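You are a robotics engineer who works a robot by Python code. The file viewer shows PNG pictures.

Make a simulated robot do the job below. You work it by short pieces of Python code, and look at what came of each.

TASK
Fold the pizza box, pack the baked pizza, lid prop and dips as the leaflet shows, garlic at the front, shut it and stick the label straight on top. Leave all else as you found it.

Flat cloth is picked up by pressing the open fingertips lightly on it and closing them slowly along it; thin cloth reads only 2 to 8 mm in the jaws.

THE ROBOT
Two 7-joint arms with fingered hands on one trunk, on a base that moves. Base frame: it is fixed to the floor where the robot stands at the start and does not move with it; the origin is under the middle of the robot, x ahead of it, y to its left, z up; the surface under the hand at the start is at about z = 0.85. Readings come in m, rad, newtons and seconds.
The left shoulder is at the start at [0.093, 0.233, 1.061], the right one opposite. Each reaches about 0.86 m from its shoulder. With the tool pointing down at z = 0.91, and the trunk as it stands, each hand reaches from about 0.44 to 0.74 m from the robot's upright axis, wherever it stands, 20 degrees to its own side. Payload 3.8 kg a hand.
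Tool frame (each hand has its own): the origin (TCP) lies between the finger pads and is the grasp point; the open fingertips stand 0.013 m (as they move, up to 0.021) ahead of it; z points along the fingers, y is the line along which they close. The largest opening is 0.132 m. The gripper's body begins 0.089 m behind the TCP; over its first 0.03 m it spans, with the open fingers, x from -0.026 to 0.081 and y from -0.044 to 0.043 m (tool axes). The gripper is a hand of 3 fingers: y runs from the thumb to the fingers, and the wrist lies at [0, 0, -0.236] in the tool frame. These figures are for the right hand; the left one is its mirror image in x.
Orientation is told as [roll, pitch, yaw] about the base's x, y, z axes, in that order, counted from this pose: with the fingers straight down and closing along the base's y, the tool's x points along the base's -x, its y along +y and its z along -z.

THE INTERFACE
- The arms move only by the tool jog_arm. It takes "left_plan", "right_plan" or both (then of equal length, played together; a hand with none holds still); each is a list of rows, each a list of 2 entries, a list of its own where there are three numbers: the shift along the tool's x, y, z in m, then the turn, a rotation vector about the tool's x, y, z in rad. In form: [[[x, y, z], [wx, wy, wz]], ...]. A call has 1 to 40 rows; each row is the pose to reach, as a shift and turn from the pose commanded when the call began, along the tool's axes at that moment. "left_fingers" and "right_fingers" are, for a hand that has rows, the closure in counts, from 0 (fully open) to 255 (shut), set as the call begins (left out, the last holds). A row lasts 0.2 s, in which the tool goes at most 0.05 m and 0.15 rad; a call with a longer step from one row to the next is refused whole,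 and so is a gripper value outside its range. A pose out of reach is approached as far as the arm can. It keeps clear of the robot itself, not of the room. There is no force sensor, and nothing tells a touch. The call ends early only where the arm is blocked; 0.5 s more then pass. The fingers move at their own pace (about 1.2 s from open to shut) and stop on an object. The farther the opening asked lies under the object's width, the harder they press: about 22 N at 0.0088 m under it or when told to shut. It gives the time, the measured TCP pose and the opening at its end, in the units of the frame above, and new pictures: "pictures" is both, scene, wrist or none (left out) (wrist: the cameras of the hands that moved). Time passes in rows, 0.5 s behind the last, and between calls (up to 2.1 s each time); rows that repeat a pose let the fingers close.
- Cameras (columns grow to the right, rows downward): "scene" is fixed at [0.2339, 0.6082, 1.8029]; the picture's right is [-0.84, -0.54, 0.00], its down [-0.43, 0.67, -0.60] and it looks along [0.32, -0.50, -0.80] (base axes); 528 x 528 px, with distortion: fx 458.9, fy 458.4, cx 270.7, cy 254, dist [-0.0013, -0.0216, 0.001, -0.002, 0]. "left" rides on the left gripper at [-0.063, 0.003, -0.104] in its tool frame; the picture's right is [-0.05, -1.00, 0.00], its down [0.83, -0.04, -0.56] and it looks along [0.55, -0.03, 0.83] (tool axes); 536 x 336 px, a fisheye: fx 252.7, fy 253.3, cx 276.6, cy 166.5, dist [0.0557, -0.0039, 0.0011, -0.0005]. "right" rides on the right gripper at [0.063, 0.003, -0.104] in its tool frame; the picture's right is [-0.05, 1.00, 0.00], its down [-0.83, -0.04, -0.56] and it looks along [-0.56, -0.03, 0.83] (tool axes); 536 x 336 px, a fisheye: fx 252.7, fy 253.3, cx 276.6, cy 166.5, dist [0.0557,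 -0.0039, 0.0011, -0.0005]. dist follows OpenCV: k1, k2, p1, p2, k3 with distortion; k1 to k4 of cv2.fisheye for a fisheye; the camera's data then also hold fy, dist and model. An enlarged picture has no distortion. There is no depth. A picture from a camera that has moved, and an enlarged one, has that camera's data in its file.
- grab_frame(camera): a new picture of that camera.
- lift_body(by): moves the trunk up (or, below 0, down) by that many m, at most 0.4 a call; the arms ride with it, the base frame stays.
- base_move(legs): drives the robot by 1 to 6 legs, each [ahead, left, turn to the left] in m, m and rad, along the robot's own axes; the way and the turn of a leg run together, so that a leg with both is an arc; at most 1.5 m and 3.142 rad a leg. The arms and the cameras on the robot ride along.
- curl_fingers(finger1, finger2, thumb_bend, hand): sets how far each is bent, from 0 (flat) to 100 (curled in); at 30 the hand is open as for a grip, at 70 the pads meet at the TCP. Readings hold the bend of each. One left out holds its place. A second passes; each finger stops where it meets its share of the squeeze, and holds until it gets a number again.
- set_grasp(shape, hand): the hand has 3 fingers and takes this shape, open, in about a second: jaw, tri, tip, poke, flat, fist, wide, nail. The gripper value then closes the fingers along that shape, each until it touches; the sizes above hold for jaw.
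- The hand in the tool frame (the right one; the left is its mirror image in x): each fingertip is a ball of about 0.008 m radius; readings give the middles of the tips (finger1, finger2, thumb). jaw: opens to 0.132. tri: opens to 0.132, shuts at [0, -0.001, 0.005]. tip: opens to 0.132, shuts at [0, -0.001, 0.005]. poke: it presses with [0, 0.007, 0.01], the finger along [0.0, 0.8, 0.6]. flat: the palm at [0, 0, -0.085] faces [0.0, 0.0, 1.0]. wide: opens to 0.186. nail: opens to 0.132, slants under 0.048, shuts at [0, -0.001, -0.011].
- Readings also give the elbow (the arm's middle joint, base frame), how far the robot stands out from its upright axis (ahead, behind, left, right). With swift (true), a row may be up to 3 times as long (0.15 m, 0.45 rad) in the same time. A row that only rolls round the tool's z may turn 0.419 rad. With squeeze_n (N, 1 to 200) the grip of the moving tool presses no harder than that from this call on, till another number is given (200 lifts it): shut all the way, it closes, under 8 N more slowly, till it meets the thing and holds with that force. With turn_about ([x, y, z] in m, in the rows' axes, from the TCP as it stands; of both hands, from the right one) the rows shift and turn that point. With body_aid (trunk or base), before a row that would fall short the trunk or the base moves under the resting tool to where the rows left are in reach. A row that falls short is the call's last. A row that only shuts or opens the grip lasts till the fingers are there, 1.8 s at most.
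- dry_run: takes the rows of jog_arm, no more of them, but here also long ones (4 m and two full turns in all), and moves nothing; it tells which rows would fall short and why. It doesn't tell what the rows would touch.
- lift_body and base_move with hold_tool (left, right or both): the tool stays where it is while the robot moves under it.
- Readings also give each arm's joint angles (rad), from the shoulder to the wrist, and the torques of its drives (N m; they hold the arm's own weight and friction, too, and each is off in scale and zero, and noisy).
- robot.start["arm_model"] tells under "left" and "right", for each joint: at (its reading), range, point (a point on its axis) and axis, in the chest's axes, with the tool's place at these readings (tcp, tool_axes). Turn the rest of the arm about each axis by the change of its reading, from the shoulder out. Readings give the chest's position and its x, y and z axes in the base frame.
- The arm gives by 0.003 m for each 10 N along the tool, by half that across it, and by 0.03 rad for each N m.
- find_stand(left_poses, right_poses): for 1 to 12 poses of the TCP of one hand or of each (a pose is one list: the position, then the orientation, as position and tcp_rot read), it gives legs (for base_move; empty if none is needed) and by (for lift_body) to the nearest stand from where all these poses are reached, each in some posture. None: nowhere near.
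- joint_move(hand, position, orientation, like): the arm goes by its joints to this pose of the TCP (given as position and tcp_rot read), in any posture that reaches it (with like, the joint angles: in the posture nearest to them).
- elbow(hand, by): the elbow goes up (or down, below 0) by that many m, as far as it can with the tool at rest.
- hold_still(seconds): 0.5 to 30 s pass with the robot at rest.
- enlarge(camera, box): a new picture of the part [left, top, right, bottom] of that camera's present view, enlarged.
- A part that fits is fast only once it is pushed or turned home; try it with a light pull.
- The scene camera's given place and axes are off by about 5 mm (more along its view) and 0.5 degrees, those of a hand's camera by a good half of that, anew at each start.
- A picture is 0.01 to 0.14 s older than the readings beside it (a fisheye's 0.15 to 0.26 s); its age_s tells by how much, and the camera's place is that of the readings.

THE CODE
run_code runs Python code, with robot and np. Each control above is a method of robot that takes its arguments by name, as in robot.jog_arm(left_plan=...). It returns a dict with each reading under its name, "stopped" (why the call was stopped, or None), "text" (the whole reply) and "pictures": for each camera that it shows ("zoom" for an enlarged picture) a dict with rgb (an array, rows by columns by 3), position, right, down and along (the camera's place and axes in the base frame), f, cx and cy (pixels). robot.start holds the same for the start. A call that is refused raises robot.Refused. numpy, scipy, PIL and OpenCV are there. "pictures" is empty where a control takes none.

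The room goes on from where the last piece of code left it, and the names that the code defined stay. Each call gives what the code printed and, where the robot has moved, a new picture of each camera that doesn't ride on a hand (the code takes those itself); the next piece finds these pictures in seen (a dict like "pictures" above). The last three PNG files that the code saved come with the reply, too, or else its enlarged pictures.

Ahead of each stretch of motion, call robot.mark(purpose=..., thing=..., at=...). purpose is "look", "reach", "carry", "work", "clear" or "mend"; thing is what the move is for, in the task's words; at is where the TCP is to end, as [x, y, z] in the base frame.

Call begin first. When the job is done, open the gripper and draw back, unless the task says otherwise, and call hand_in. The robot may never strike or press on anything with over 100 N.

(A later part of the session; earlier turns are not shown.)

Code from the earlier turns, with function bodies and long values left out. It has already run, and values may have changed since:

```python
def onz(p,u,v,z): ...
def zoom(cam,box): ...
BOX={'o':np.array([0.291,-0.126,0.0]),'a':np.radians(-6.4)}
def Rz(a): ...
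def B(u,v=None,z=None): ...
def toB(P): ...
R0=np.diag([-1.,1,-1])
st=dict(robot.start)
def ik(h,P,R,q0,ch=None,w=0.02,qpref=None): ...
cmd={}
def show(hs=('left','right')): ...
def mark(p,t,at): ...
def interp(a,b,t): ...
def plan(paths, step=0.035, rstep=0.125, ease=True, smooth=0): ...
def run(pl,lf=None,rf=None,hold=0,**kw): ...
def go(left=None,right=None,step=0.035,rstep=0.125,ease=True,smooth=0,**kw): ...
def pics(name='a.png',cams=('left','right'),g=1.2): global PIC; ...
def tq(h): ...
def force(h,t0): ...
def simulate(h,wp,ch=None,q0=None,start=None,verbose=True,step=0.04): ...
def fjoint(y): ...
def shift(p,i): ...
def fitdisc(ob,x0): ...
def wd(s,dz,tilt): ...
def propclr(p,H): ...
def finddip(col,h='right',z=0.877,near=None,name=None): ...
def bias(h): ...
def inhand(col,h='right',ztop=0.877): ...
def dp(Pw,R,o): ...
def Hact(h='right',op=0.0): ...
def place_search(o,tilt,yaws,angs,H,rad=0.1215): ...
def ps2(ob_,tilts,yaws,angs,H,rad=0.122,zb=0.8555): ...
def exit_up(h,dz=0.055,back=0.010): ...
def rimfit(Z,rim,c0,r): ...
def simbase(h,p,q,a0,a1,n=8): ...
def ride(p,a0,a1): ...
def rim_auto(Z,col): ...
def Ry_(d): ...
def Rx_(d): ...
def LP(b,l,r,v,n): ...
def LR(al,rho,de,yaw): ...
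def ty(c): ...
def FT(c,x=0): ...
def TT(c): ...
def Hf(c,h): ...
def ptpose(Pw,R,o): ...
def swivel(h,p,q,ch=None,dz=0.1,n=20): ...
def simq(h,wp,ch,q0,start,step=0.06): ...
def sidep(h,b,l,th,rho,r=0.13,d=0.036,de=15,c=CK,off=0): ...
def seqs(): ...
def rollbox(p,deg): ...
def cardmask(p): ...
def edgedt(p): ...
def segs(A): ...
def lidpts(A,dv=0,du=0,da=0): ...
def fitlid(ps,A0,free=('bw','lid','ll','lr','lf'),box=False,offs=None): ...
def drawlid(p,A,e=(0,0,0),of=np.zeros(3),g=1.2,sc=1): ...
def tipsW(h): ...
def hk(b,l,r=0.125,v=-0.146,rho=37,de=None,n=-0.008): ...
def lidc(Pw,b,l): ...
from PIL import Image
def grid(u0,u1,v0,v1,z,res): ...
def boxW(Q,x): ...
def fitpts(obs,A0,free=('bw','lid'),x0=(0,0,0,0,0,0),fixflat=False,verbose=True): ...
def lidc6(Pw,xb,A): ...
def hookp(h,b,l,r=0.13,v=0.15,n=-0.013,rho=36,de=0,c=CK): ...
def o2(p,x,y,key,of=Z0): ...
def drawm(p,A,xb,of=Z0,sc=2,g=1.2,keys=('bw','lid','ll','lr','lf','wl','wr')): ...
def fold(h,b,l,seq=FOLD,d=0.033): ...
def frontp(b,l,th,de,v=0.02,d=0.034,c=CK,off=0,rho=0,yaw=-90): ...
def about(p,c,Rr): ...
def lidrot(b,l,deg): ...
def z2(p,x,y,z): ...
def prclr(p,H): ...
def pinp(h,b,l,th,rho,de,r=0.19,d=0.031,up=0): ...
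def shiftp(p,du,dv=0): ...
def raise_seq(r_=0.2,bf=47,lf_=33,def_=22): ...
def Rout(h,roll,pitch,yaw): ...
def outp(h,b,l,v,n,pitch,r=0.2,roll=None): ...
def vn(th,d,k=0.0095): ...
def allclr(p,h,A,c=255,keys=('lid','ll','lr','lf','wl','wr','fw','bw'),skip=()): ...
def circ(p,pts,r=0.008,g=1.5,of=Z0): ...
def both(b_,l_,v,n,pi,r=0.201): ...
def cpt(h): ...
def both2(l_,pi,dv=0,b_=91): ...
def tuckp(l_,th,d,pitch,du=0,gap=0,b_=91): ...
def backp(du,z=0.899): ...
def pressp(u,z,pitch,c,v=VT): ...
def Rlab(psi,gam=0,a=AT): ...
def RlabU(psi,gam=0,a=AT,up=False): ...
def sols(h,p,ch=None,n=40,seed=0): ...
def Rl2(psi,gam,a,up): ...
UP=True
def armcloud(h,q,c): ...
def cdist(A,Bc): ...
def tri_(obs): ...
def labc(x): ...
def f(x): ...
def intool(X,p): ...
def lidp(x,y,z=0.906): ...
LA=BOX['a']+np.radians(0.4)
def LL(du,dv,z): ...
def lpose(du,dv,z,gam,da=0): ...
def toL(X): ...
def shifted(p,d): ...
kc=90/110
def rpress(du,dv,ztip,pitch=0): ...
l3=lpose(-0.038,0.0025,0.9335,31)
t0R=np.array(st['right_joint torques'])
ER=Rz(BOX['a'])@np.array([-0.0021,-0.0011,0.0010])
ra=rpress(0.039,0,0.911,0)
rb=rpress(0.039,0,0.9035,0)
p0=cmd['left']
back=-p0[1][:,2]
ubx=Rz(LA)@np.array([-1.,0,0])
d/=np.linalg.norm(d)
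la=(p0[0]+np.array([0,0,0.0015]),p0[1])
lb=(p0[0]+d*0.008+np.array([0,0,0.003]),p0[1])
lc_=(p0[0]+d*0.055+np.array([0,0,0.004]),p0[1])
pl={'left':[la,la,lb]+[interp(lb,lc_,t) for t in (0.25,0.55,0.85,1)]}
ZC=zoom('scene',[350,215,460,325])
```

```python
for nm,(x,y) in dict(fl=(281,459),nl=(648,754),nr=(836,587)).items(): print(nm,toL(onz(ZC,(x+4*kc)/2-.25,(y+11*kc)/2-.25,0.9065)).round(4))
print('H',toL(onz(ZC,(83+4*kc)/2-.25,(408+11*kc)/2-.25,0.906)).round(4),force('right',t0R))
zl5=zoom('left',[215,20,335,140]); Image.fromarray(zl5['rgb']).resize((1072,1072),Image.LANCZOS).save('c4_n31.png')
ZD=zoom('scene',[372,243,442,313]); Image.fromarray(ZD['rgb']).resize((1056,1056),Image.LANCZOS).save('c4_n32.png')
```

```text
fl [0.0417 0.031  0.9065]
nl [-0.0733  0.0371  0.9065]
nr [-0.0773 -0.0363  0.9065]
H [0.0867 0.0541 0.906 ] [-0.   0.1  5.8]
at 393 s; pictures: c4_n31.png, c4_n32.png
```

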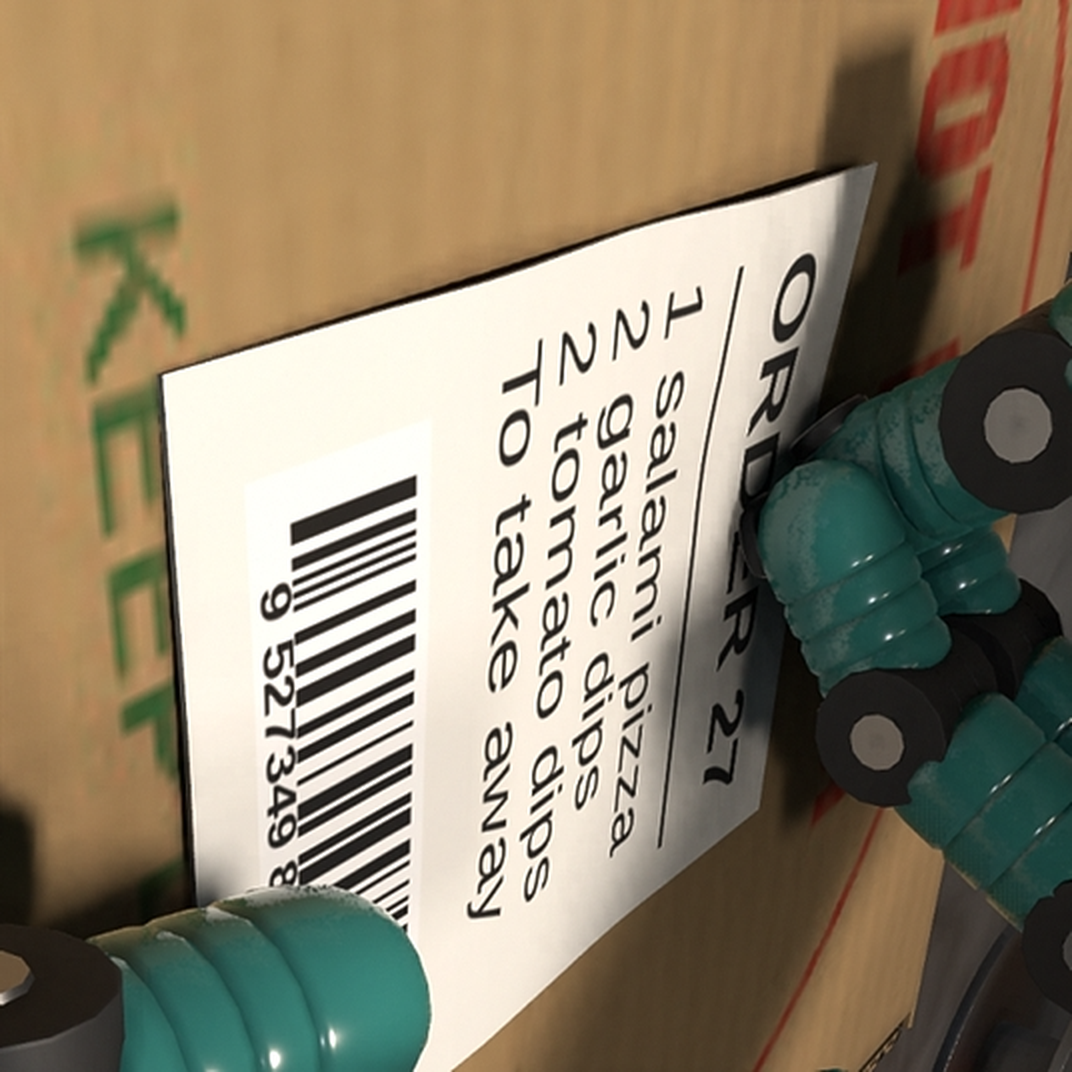

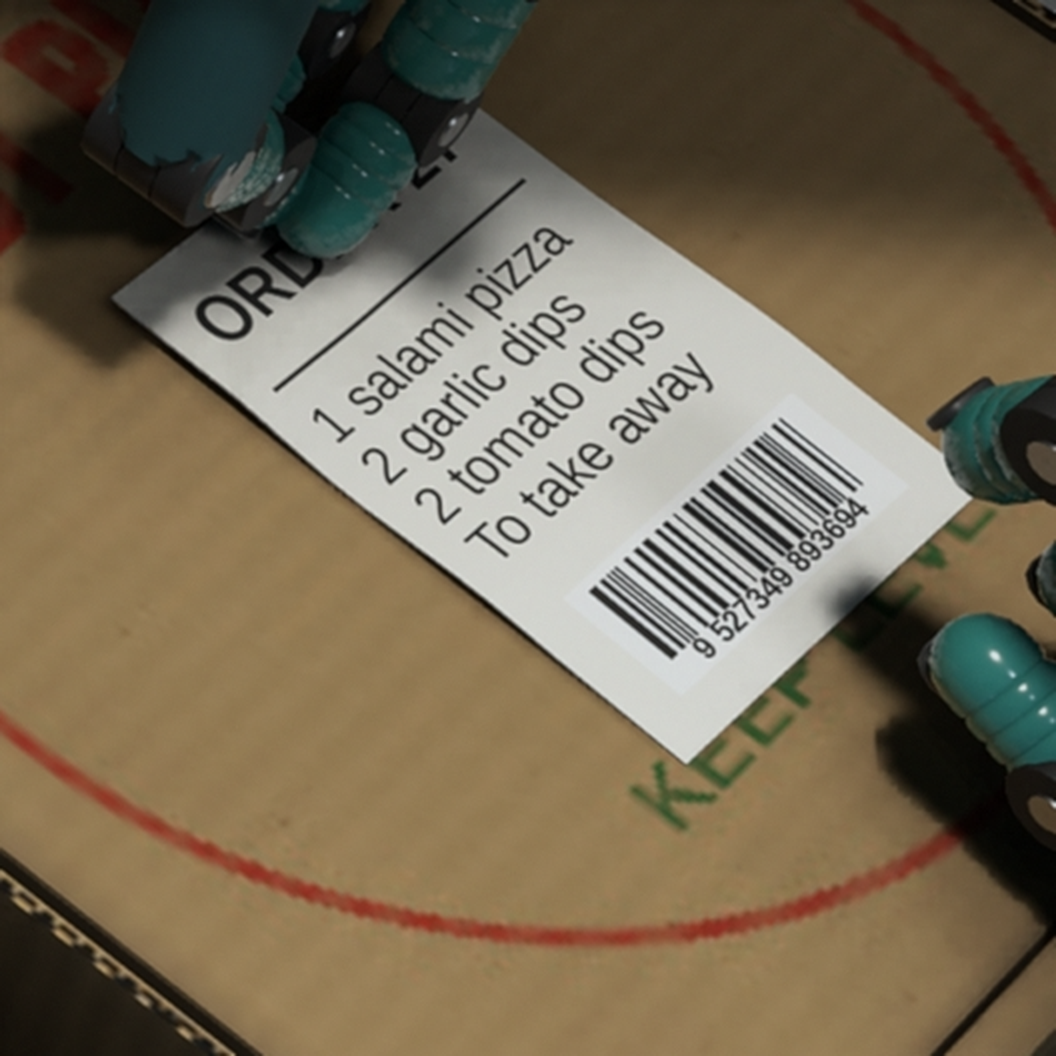

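```python
p0=cmd['right']; f2=np.array(tipsW('right'))[1]
# tip the hand slightly so the near fingertip alone rests on the label, and draw it back
Rn=Rz(LA)@Ry_(-5)@Rz(-LA)
pa=(f2+Rn@(p0[0]-f2)+np.array([0,0,0.001]),Rn@p0[1]); pb=(pa[0]+Rz(LA)@np.array([0.008,0.0008,0]),pa[1])
mark('mend','label',pb[0])
r=run({'right':[pa,interp(pa,pb,0.33),interp(pa,pb,0.67),pb]}); show()
print(toL(np.array(tipsW('right'))).round(4),force('right',t0R))
ZD2=zoom('scene',[372,243,442,313]); Image.fromarray(ZD2['rgb']).resize((1056,1056),Image.LANCZOS).save('c4_n33.png')
zl6=zoom('left',[215,20,335,140]); Image.fromarray(zl6['rgb']).resize((1072,1072),Image.LANCZOS).save('c4_n34.png')
```

```text
left tcp [4.110e-02 5.000e-04 9.537e-01] err mm [ 2.1 -0.3 -0.3] rot [ 0.002 -0.001  0.   ] w 0.0182 elb [-0.03  0.3   1.09] q [ 2.17  0.5  -1.35  2.09  0.68 -1.85 -1.22]
   tips [[0.0393, 0.012, 0.9354], [0.0355, -0.0113, 0.9368], [0.0547, -0.0003, 0.9669]] tool [[-0.0125, 0.0166, 0.0063], [0.0112, 0.0174, 0.0054], [0.0002, -0.0183, 0.005]] bend [65.0, 65.0, 64.0]
right tcp [1.792e-01 7.000e-04 9.191e-01] err mm [-3.9 -0.3  2.4] rot [ 0.001  0.006 -0.003] w 0.0001 elb [-0.08 -0.18  1.17] q [ 2.38  0.73 -1.76  1.09 -1.16  1.42 -0.82]
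   tips [[0.1916, -0.0014, 0.9161], [0.1669, 0.0013, 0.9153], [0.1796, 0.0036, 0.9164]] tool [[0.0121, 0.0022, 0.004], [-0.0126, -0.0006, 0.0028], [0.0001, -0.0029, 0.0027]] bend [72.0, 73.0, 71.0]
[[ 5.750e-02 -1.000e-04  9.161e-01]
 [ 3.280e-02  2.700e-03  9.153e-01]
 [ 4.550e-02  5.000e-03  9.164e-01]] [-2.  -1.5  4.3]
at 394 s; pictures: scene, c4_n33.png, c4_n34.png
```

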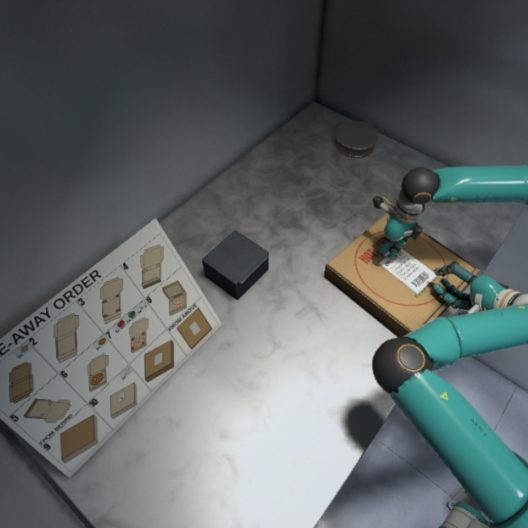

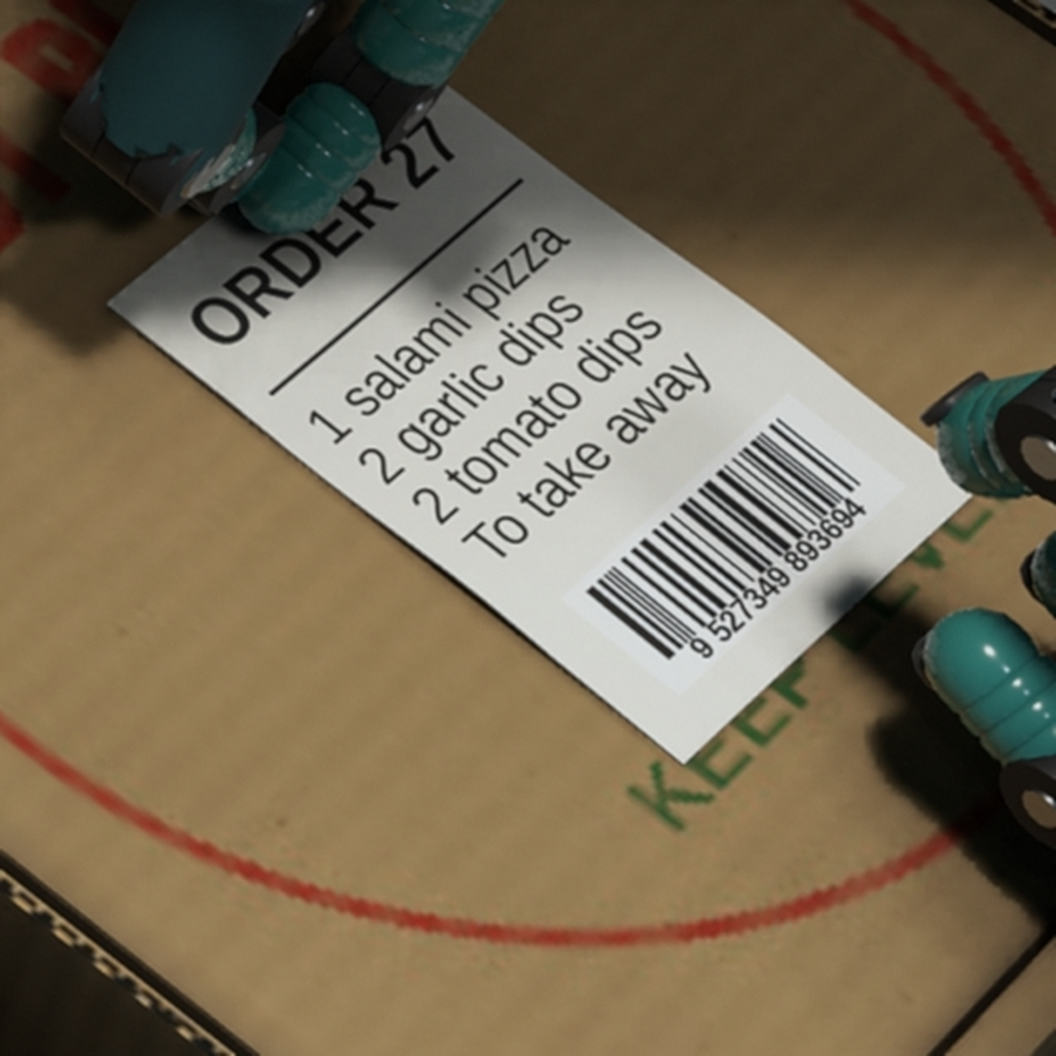

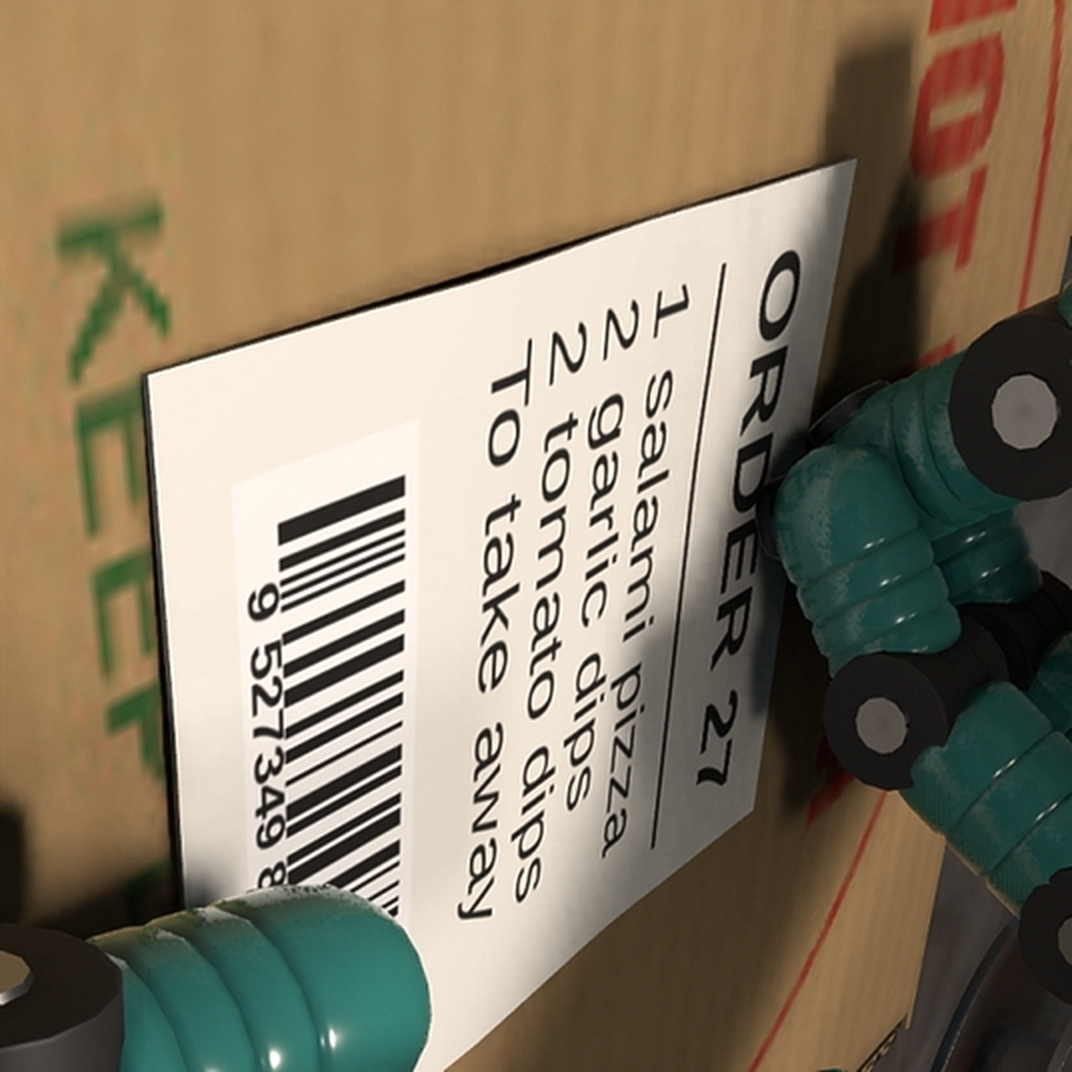

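```python
for c in (0,60,130,190,255): print(c,np.round(fjoint(ty(c)),3).tolist())
def rpad(du,dv,ztip,roll=0,yaw=0,c=0,pitch=0):
    R=Rz(LA+np.radians(yaw))@Rx_(roll)@Ry_(-pitch)@Rz(np.pi)@R0
    o=np.array([0,ty(c),0.005]); return (LL(du,dv,ztip+0.008)-R@o-ER,R)
p0=cmd['right']; rl=(p0[0]+np.array([-0.003,0.002,0.018]),p0[1])
pl0=cmd['left']; ll1=(pl0[0]+Rz(LA)@np.array([-0.004,0.02,0.022]),pl0[1])
lfin=(B(0.0,0.26,1.01),RlabU(-25,27,LA,UP)); lmid=(B(0.02,0.12,1.005),RlabU(-14,29,LA,UP))
rm=rpad(0.01,-0.025,0.928,-3,-3); rh=rpad(0.003,-0.003,0.9125,-5,-3)
print(toB(rh[0]).round(3),toB(rh[0]+rh[1]@np.array([0,-0.075,0.004])).round(3))
ql=simulate('left',[ll1,lmid,lfin]); qr=simulate('right',[rl,rm,rh])
pl=plan({'left':[lmid,lfin],'right':[rm,rh]},step=[0.03,0.035])
qa=simq('left',[ll1,lmid],None,st['left_joint angles'],cmd['left'])[0]; qb=simq('right',[rl,rm],None,st['right_joint angles'],cmd['right'])[0]
print(cdist(armcloud('left',qa,120),armcloud('right',qb,0)),cdist(armcloud('left',ql,60),armcloud('right',qr,0)))
qc=simq('right',[rpad(-0.06,0.025,0.905)],None,qr,rh)[0]; print(cdist(armcloud('left',ql,60),armcloud('right',qc,0)))
```

```text
0 [[0.074, 0.005], [0.074, -0.017], [0.069, -0.052]]
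60 [[0.058, 0.005], [0.062, -0.016], [0.061, -0.051]]
130 [[0.04, 0.005], [0.048, -0.016], [0.051, -0.049]]
190 [[0.025, 0.005], [0.035, -0.015], [0.044, -0.047]]
255 [[0.008, 0.005], [0.022, -0.015], [0.035, -0.046]]
[0.143 0.07  0.918] [0.146 0.145 0.908]
   0 [ 2.19  0.57 -1.3   2.16  0.73 -1.87 -1.23] elbT [-0.11  0.38  1.11] wrT [-0.27  0.13  1.1 ] e 0.0 0.0
   1 [ 1.79  0.77 -0.84  2.51  0.61 -2.01 -1.59] elbT [-0.11  0.48  1.02] wrT [-0.27  0.25  1.12] e 0.0 0.002
   2 [-0.79  1.93  1.56  2.51  0.99 -0.74 -1.77] elbT [-0.32  0.72  1.15] wrT [-0.23  0.44  1.13] e 0.019 0.097
left min vT 0.126 err 0.0313 margin 0.0 elb zmin 0.91
   0 [ 2.41  0.73 -1.75  1.08 -1.15  1.44 -0.83] elbT [-0.21 -0.12  1.18] wrT [0.04 0.04 1.17] e 0.0 0.0
   1 [ 2.43  0.6  -1.76  1.01 -1.09  1.54 -0.72] elbT [-0.2  -0.07  1.18] wrT [0.04 0.1  1.17] e 0.0 0.0
   2 [ 2.42  0.53 -1.77  1.   -1.1   1.53 -0.67] elbT [-0.2  -0.05  1.17] wrT [0.04 0.13 1.15] e 0.0 0.0
right min vT -0.115 err 0.0 margin 0.46 elb zmin 1.17
0.06177264641292884 0.1367851661464602
0.0988630722667624
at 394 s; pictures: none, as the robot has not moved
```

```python
ll1=(pl0[0]+Rz(LA)@np.array([0.002,0.02,0.018]),pl0[1])
lmid=(B(0.055,0.14,0.99),RlabU(-12,24,LA,UP)); lm2=(B(0.075,0.25,0.995),RlabU(-22,20,LA,UP)); lfin=(B(0.12,0.31,0.995),RlabU(-32,18,LA,UP))
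ql=simulate('left',[ll1,lmid,lm2,lfin])
rm=rpad(0.02,-0.055,0.935,-2,-2); rm2=rpad(0.01,-0.025,0.93,-4,-3)
sv=dict(cmd); cmd['left']=ll1; cmd['right']=rl
pl2=plan({'left':[lmid,lm2,lfin],'right':[rm,rm2,rh]},step=[0.04,0.04,0.025],smooth=0.8); cmd.update(sv)
qa=simq('left',[ll1],None,st['left_joint angles'],cmd['left'])[0]; qb=simq('right',[rl],None,st['right_joint angles'],cmd['right'])[0]; out=[]
for i,(a,b) in enumerate(zip(pl2['left'],pl2['right'])):
    qa=ik('left',*a,qa,None,0.01)[0]; qb=ik('right',*b,qb,None,0.01)[0]
    c=max(0,255-45*(i+2)); out.append(round(float(cdist(armcloud('left',qa,max(60,222-45*(i+2))),armcloud('right',qb,c))),3))
print(out)
for du,dv in ((-0.06,0.025),(0.03,0.025)):
    qc=simq('right',[rpad(du,dv,0.905)],None,qr,rh)[0]; print(cdist(armcloud('left',ql,60),armcloud('right',qc,0)))
```

```text
0 [ 2.18  0.57 -1.31  2.15  0.72 -1.85 -1.24] elbT [-0.11  0.38  1.11] wrT [-0.27  0.12  1.09] e 0.0 0.0
   1 [ 2.08  1.04 -1.32  2.51  0.57 -1.7  -1.31] elbT [-0.12  0.53  1.11] wrT [-0.25  0.26  1.08] e 0.0 0.0
   2 [ 0.97  0.84  0.01  2.51  0.63 -1.47 -2.4 ] elbT [-0.23  0.61  0.85] wrT [-0.19  0.41  1.07] e 0.008 0.028
   3 [ 0.77  0.87  0.28  2.28  1.   -1.13 -2.8 ] elbT [-0.28  0.64  0.84] wrT [-0.13  0.49  1.06] e 0.0 0.0
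left min vT 0.125 err 0.0121 margin 0.0 elb zmin 0.79
[0.047, 0.054, 0.066, 0.085, 0.094, 0.114, 0.129, 0.131, 0.134, 0.137]
0.10812915470825823
0.12105387074101973
at 394 s; pictures: none, as the robot has not moved
```

```python
ll1=(pl0[0]+Rz(LA)@np.array([0.008,0.02,0.018]),pl0[1])
lmid=(B(0.085,0.11,0.99),RlabU(-10,26,LA,UP)); lm2=(B(0.15,0.22,1.0),RlabU(-12,24,LA,UP)); lfin=(B(0.19,0.31,1.01),RlabU(-14,24,LA,UP))
ql=simulate('left',[ll1,lmid,lm2,lfin])
rm=rpad(0.03,-0.068,0.935,-1,-1); rm2=rpad(0.014,-0.035,0.93,-4,-3)
sv=dict(cmd); cmd['left']=ll1; cmd['right']=rl
pl2=plan({'left':[lmid,lm2,lfin],'right':[rm,rm2,rh]},step=[0.04,0.04,0.03],smooth=0.8); cmd.update(sv)
qa=simq('left',[ll1],None,st['left_joint angles'],cmd['left'])[0]; qb=simq('right',[rl],None,st['right_joint angles'],cmd['right'])[0]; out=[]
for i,(a,b) in enumerate(zip(pl2['left'],pl2['right'])):
    qa=ik('left',*a,qa,None,0.01)[0]; qb=ik('right',*b,qb,None,0.01)[0]
    c=max(0,255-45*(i+2)); CLa=armcloud('left',qa,222); out.append((round(float(cdist(CLa,armcloud('right',qb,c))),3),round(float((CLa[:,2]-CLa[:,3]).min()),3)))
print(out)
for du,dv in ((-0.06,0.025),(0.03,0.025)):
    qc=simq('right',[rpad(du,dv,0.905)],None,qr,rh)[0]; print(cdist(armcloud('left',ql,222),armcloud('right',qc,0)))
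```

```text
0 [ 2.18  0.58 -1.32  2.14  0.71 -1.84 -1.25] elbT [-0.11  0.38  1.11] wrT [-0.26  0.12  1.09] e 0.0 0.0
   1 [ 2.11  0.93 -1.32  2.33  0.61 -1.67 -1.35] elbT [-0.11  0.5   1.11] wrT [-0.22  0.22  1.09] e 0.0 0.0
   2 [ 2.    1.36 -1.31  2.31  0.57 -1.22 -1.54] elbT [-0.17  0.62  1.11] wrT [-0.14  0.33  1.09] e 0.0 0.0
   3 [ 1.95  1.62 -1.32  2.18  0.67 -0.82 -1.73] elbT [-0.23  0.68  1.12] wrT [-0.09  0.42  1.1 ] e 0.0 0.0
left min vT 0.124 err 0.0 margin 0.16 elb zmin 1.11
[(0.057, 0.948), (0.063, 0.954), (0.061, 0.959), (0.057, 0.963), (0.056, 0.966), (0.068, 0.968), (0.086, 0.971), (0.105, 0.974), (0.125, 0.977), (0.135, 0.979)]
0.117581978024165
0.10894653981814358
at 394 s; pictures: none, as the robot has not moved
```

```python
lfin=(B(0.19,0.29,1.01),RlabU(-12,24,LA,UP))
mark('clear','label',ll1[0])
r=run({'left':[interp(cmd['left'],ll1,0.4),ll1],'right':[interp(cmd['right'],rl,0.4),rl]})
mark('mend','label',rh[0])
r=go(left=[lmid,lm2,lfin],right=[rm,rm2,rh],step=[0.04,0.04,0.028],smooth=0.8,rf=0); show()
print(toL(np.array(tipsW('right'))).round(4)); t0R=tq('right')
pics('c4_n35.png',['left','right'])
ZD3=zoom('scene',[350,215,460,325]); Image.fromarray(ZD3['rgb']).resize((1056,1056),Image.LANCZOS).save('c4_n36.png')
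```

```text
left tcp [0.1905 0.2901 1.0062] err mm [ 0.5  0.1 -3.8] rot [-0.     0.006 -0.   ] w 0.0182 elb [-0.17  0.59  1.13] q [ 2.03  1.54 -1.39  2.18  0.64 -0.92 -1.66]
   tips [[0.1916, 0.301, 0.9875], [0.1861, 0.278, 0.9891], [0.2025, 0.289, 1.0209]] tool [[-0.0125, 0.0166, 0.0063], [0.0112, 0.0174, 0.0054], [0.0002, -0.0183, 0.005]] bend [65.0, 65.0, 64.0]
right tcp [0.1408 0.0697 0.9177] err mm [-1.8 -0.7 -0.3] rot [ 0.003  0.004 -0.003] w 0.1317 elb [-0.08 -0.12  1.18] q [ 2.44  0.54 -1.79  1.02 -1.08  1.52 -0.66]
   tips [[0.1493, -0.0053, 0.9183], [0.1251, -0.0051, 0.918], [0.1439, 0.1444, 0.9073]] tool [[0.0121, 0.0743, 0.0057], [-0.0121, 0.0752, 0.0062], [-0.0005, -0.0754, 0.0039]] bend [30.0, 29.0, 29.0]
[[ 0.0152 -0.0038  0.9183]
 [-0.009  -0.0034  0.918 ]
 [ 0.0108  0.146   0.9073]]
at 397 s; pictures: scene, c4_n35.png, c4_n36.png
```

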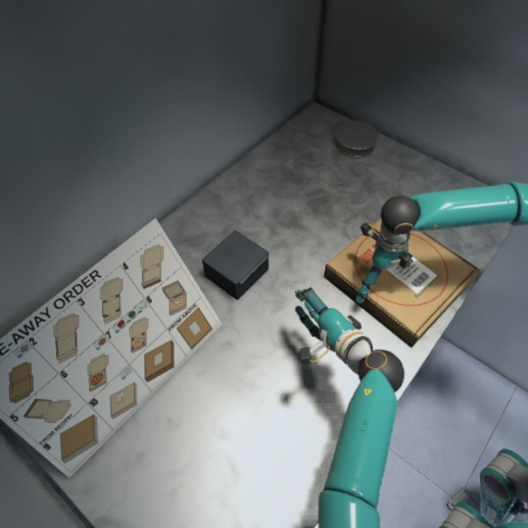

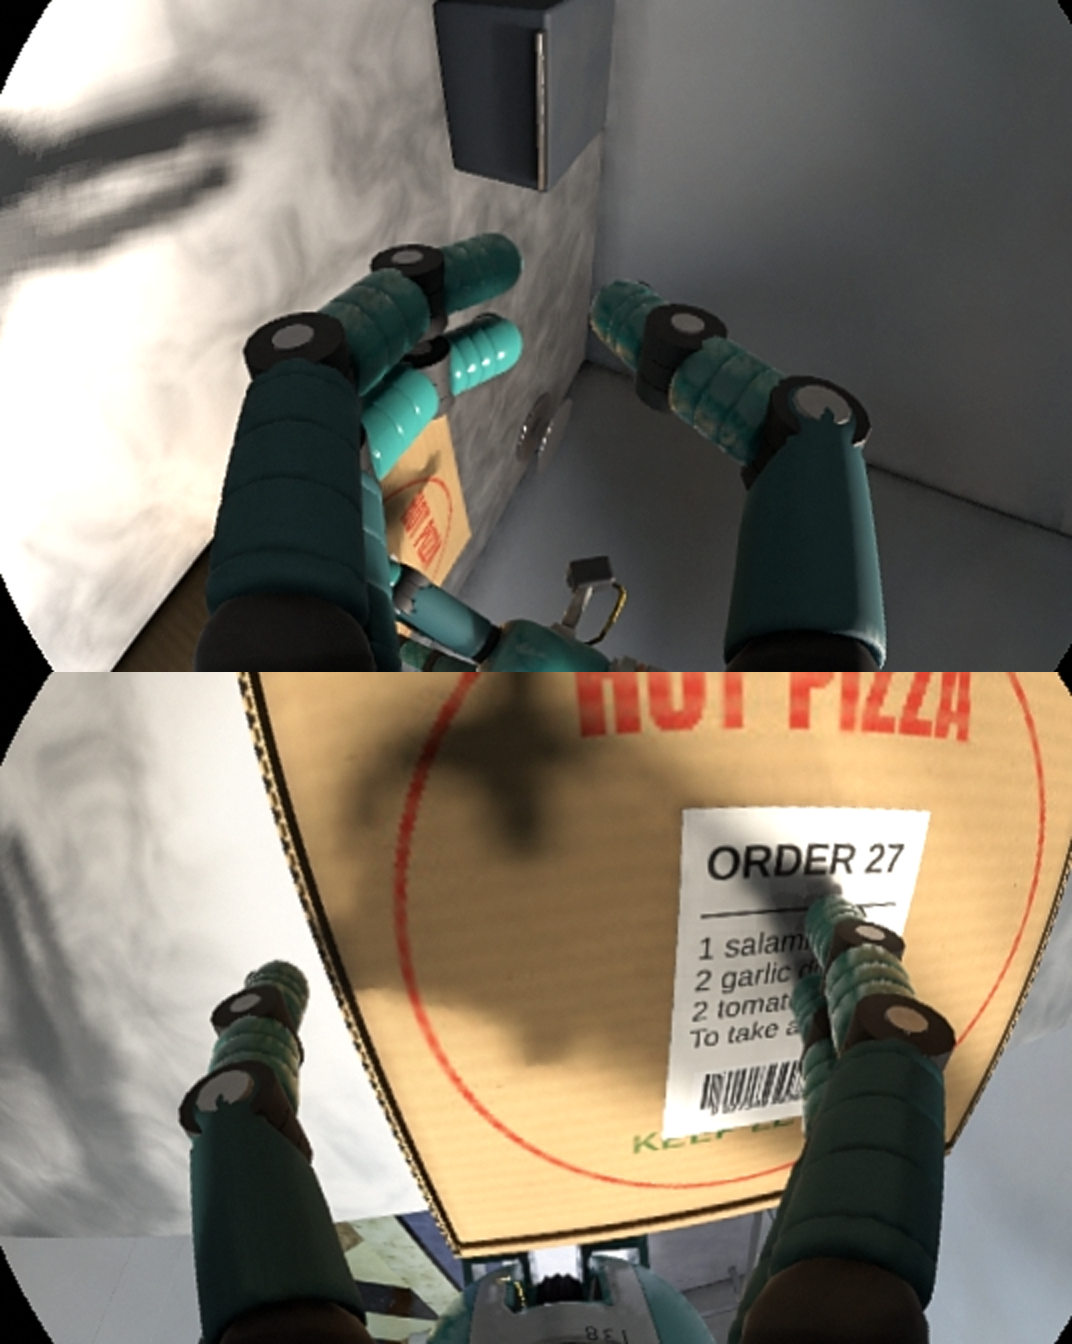

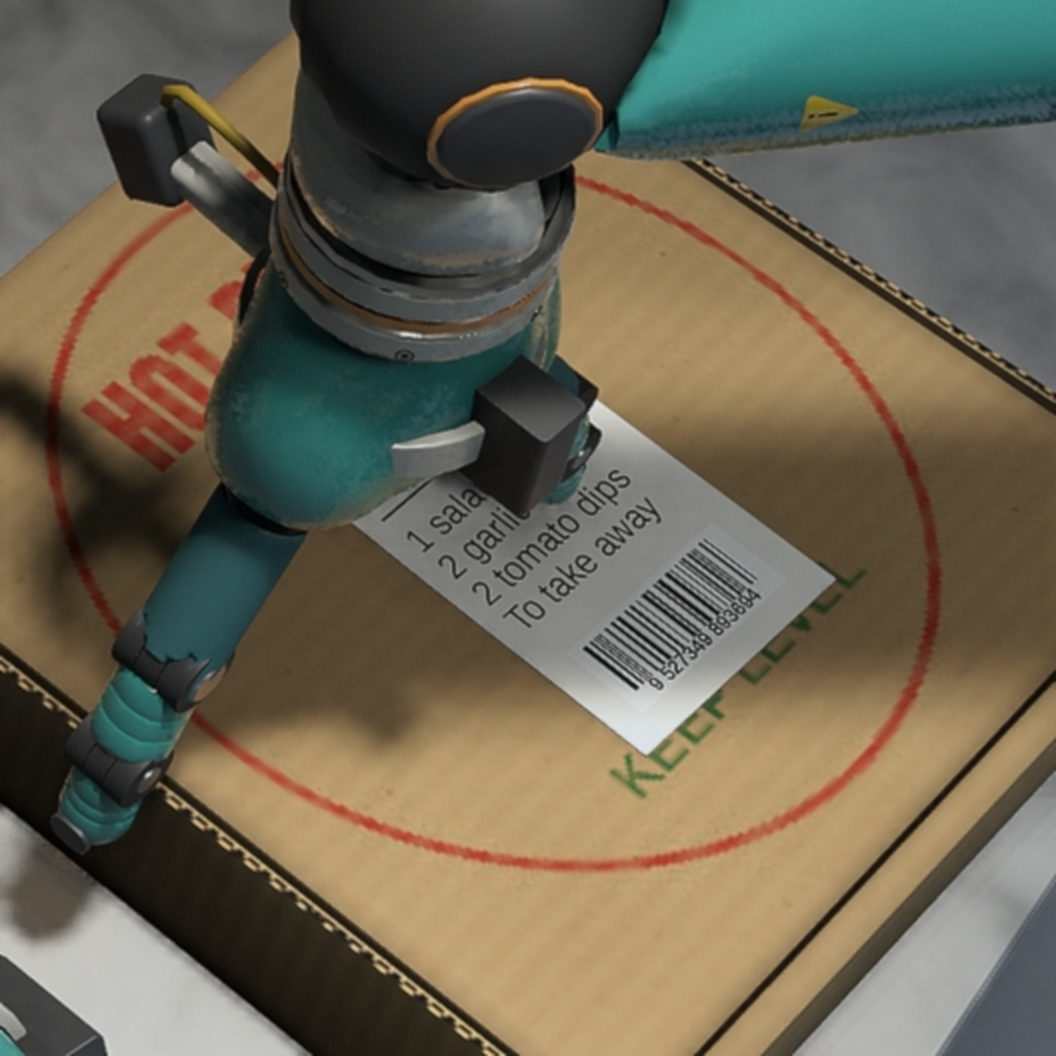

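```python
zr0=zoom('right',[280,10,500,230])
p0=cmd['right']; pa=(p0[0]+np.array([0,0,-0.0055]),p0[1]); pb=(pa[0]+Rz(LA)@np.array([0.008,0.001,0]),Rz(np.radians(1.2))@pa[1])
f_=np.mean(tipsW('right')[:2],0); pb=(f_+Rz(np.radians(1.2))@(pa[0]-f_)+Rz(LA)@np.array([0.008,0.0015,0]),pb[1])
mark('mend','label',pb[0])
r=run({'right':[interp(p0,pa,0.6),pa,interp(pa,pb,0.33),interp(pa,pb,0.67),pb]})
print(toL(np.array(tipsW('right'))).round(4),force('right',t0R))
ZD4=zoom('scene',[350,215,460,325]); Image.fromarray(ZD4['rgb']).resize((1056,1056),Image.LANCZOS).save('c4_n37.png')
zr1=zoom('right',[280,10,500,230]); Image.fromarray(np.hstack([zr0['rgb'],zr1['rgb']])).resize((1608,804),Image.LANCZOS).save('c4_n38.png')
```

```text
[[ 0.0221 -0.0023  0.9139]
 [-0.0021 -0.0024  0.9136]
 [ 0.0146  0.1472  0.902 ]] [ 0.1 -0.2  0.1]
at 399 s; pictures: scene, c4_n37.png, c4_n38.png
```

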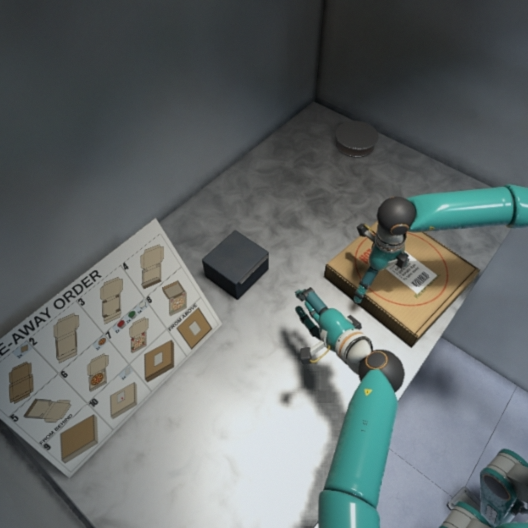

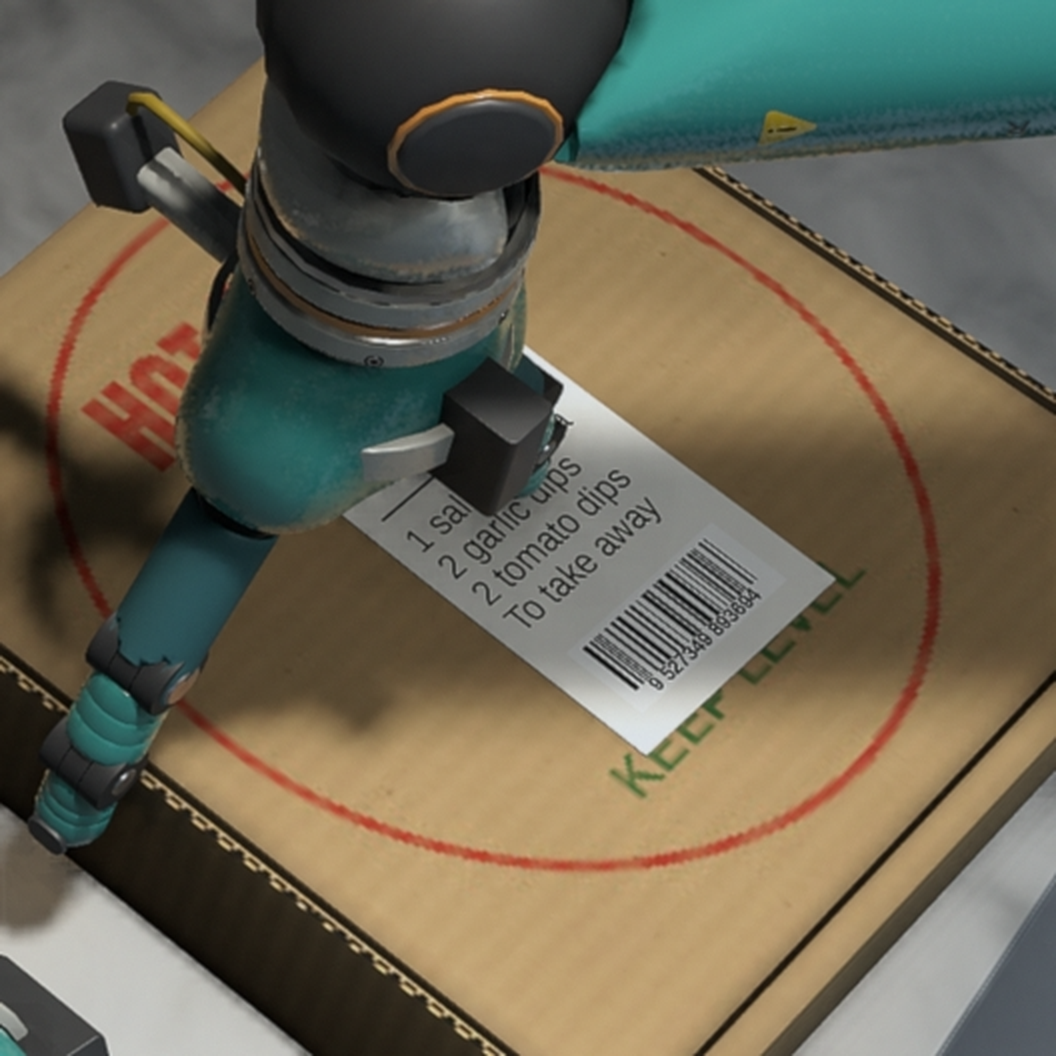

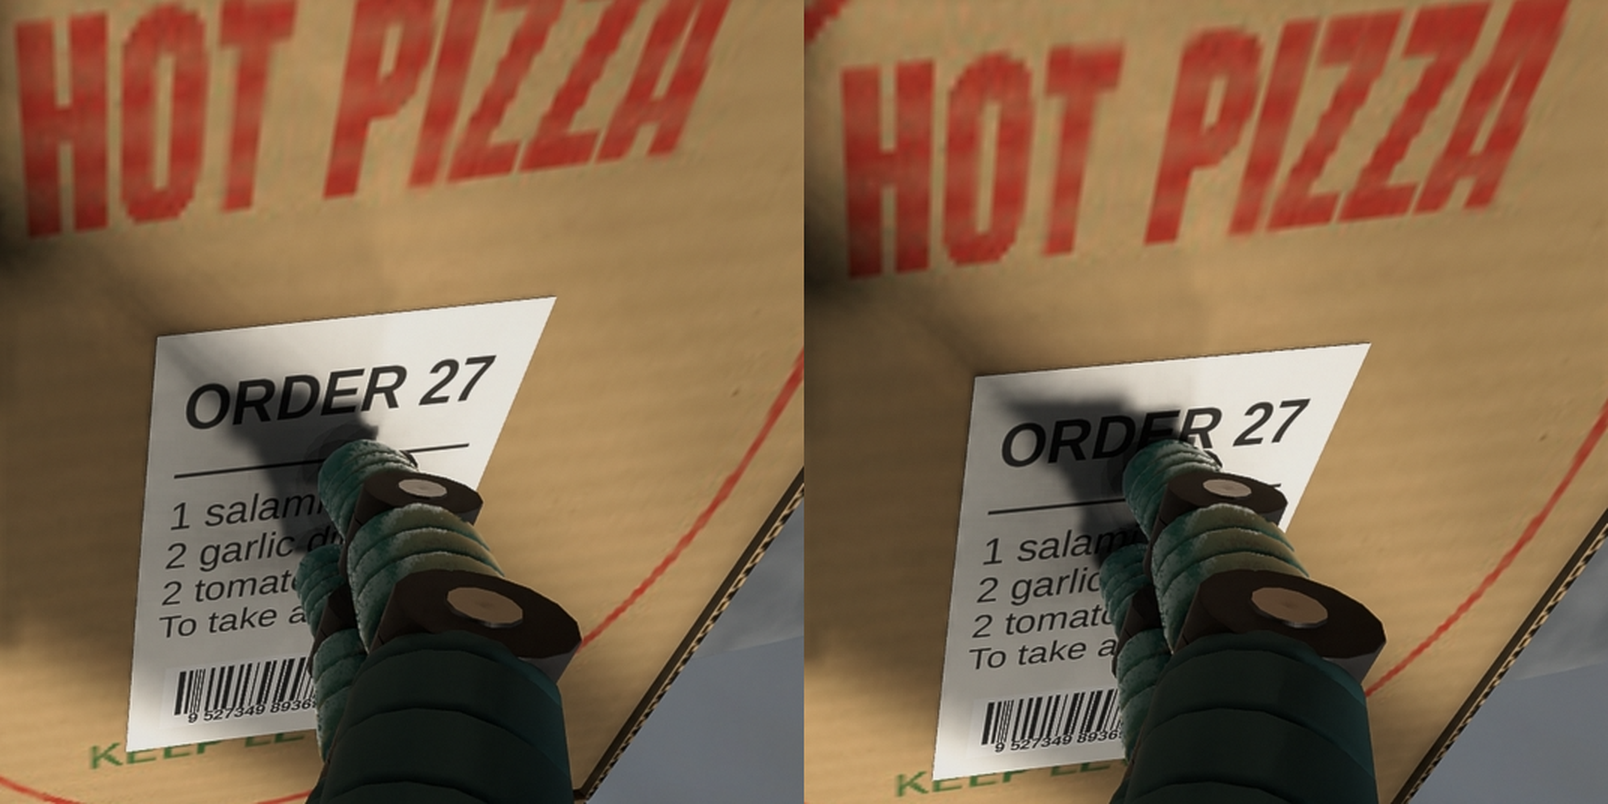

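```python
p0=cmd['right']; pa=(p0[0]+np.array([0,0,-0.0028]),p0[1])
f_=np.mean(tipsW('right')[:2],0); pb=(f_+Rz(np.radians(1.0))@(pa[0]-f_)+Rz(LA)@np.array([0.007,0.0012,0]),Rz(np.radians(1.0))@pa[1])
mark('mend','label',pb[0])
r=run({'right':[pa,interp(pa,pb,0.3),interp(pa,pb,0.65),pb]})
print(toL(np.array(tipsW('right'))).round(4),force('right',t0R)); show()
ZD5=zoom('scene',[350,215,460,325]); Image.fromarray(ZD5['rgb']).resize((1056,1056),Image.LANCZOS).save('c4_n39.png')
zr2=zoom('right',[280,10,500,230]); Image.fromarray(np.hstack([zr1['rgb'],zr2['rgb']])).resize((1608,804),Image.LANCZOS).save('c4_n40.png')
```

```text
[[ 3.030e-02 -1.000e-04  9.120e-01]
 [ 6.600e-03  6.000e-04  9.119e-01]
 [ 2.010e-02  1.500e-01  8.995e-01]] [-1.2 -1.5  1.5]
left tcp [0.1904 0.2899 1.0061] err mm [ 0.4 -0.1 -3.9] rot [-0.     0.006 -0.   ] w 0.0182 elb [-0.17  0.59  1.13] q [ 2.03  1.54 -1.39  2.18  0.64 -0.93 -1.66]
   tips [[0.1914, 0.3008, 0.9874], [0.186, 0.2778, 0.989], [0.2023, 0.2888, 1.0208]] tool [[-0.0125, 0.0166, 0.0063], [0.0112, 0.0174, 0.0054], [0.0002, -0.0183, 0.005]] bend [65.0, 65.0, 64.0]
right tcp [0.1531 0.0738 0.9102] err mm [-1.5  0.5  0.5] rot [-0.003  0.004 -0.001] w 0.1316 elb [-0.07 -0.1   1.16] q [ 2.41  0.49 -1.79  0.93 -1.1   1.53 -0.74]
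   tips [[0.1644, -0.0016, 0.912], [0.1407, -0.001, 0.9119], [0.1532, 0.1485, 0.8995]] tool [[0.0119, 0.0751, 0.005], [-0.0118, 0.0747, 0.0051], [-0.0005, -0.0754, 0.0039]] bend [29.0, 29.0, 29.0]
at 400 s; pictures: scene, c4_n39.png, c4_n40.png
```

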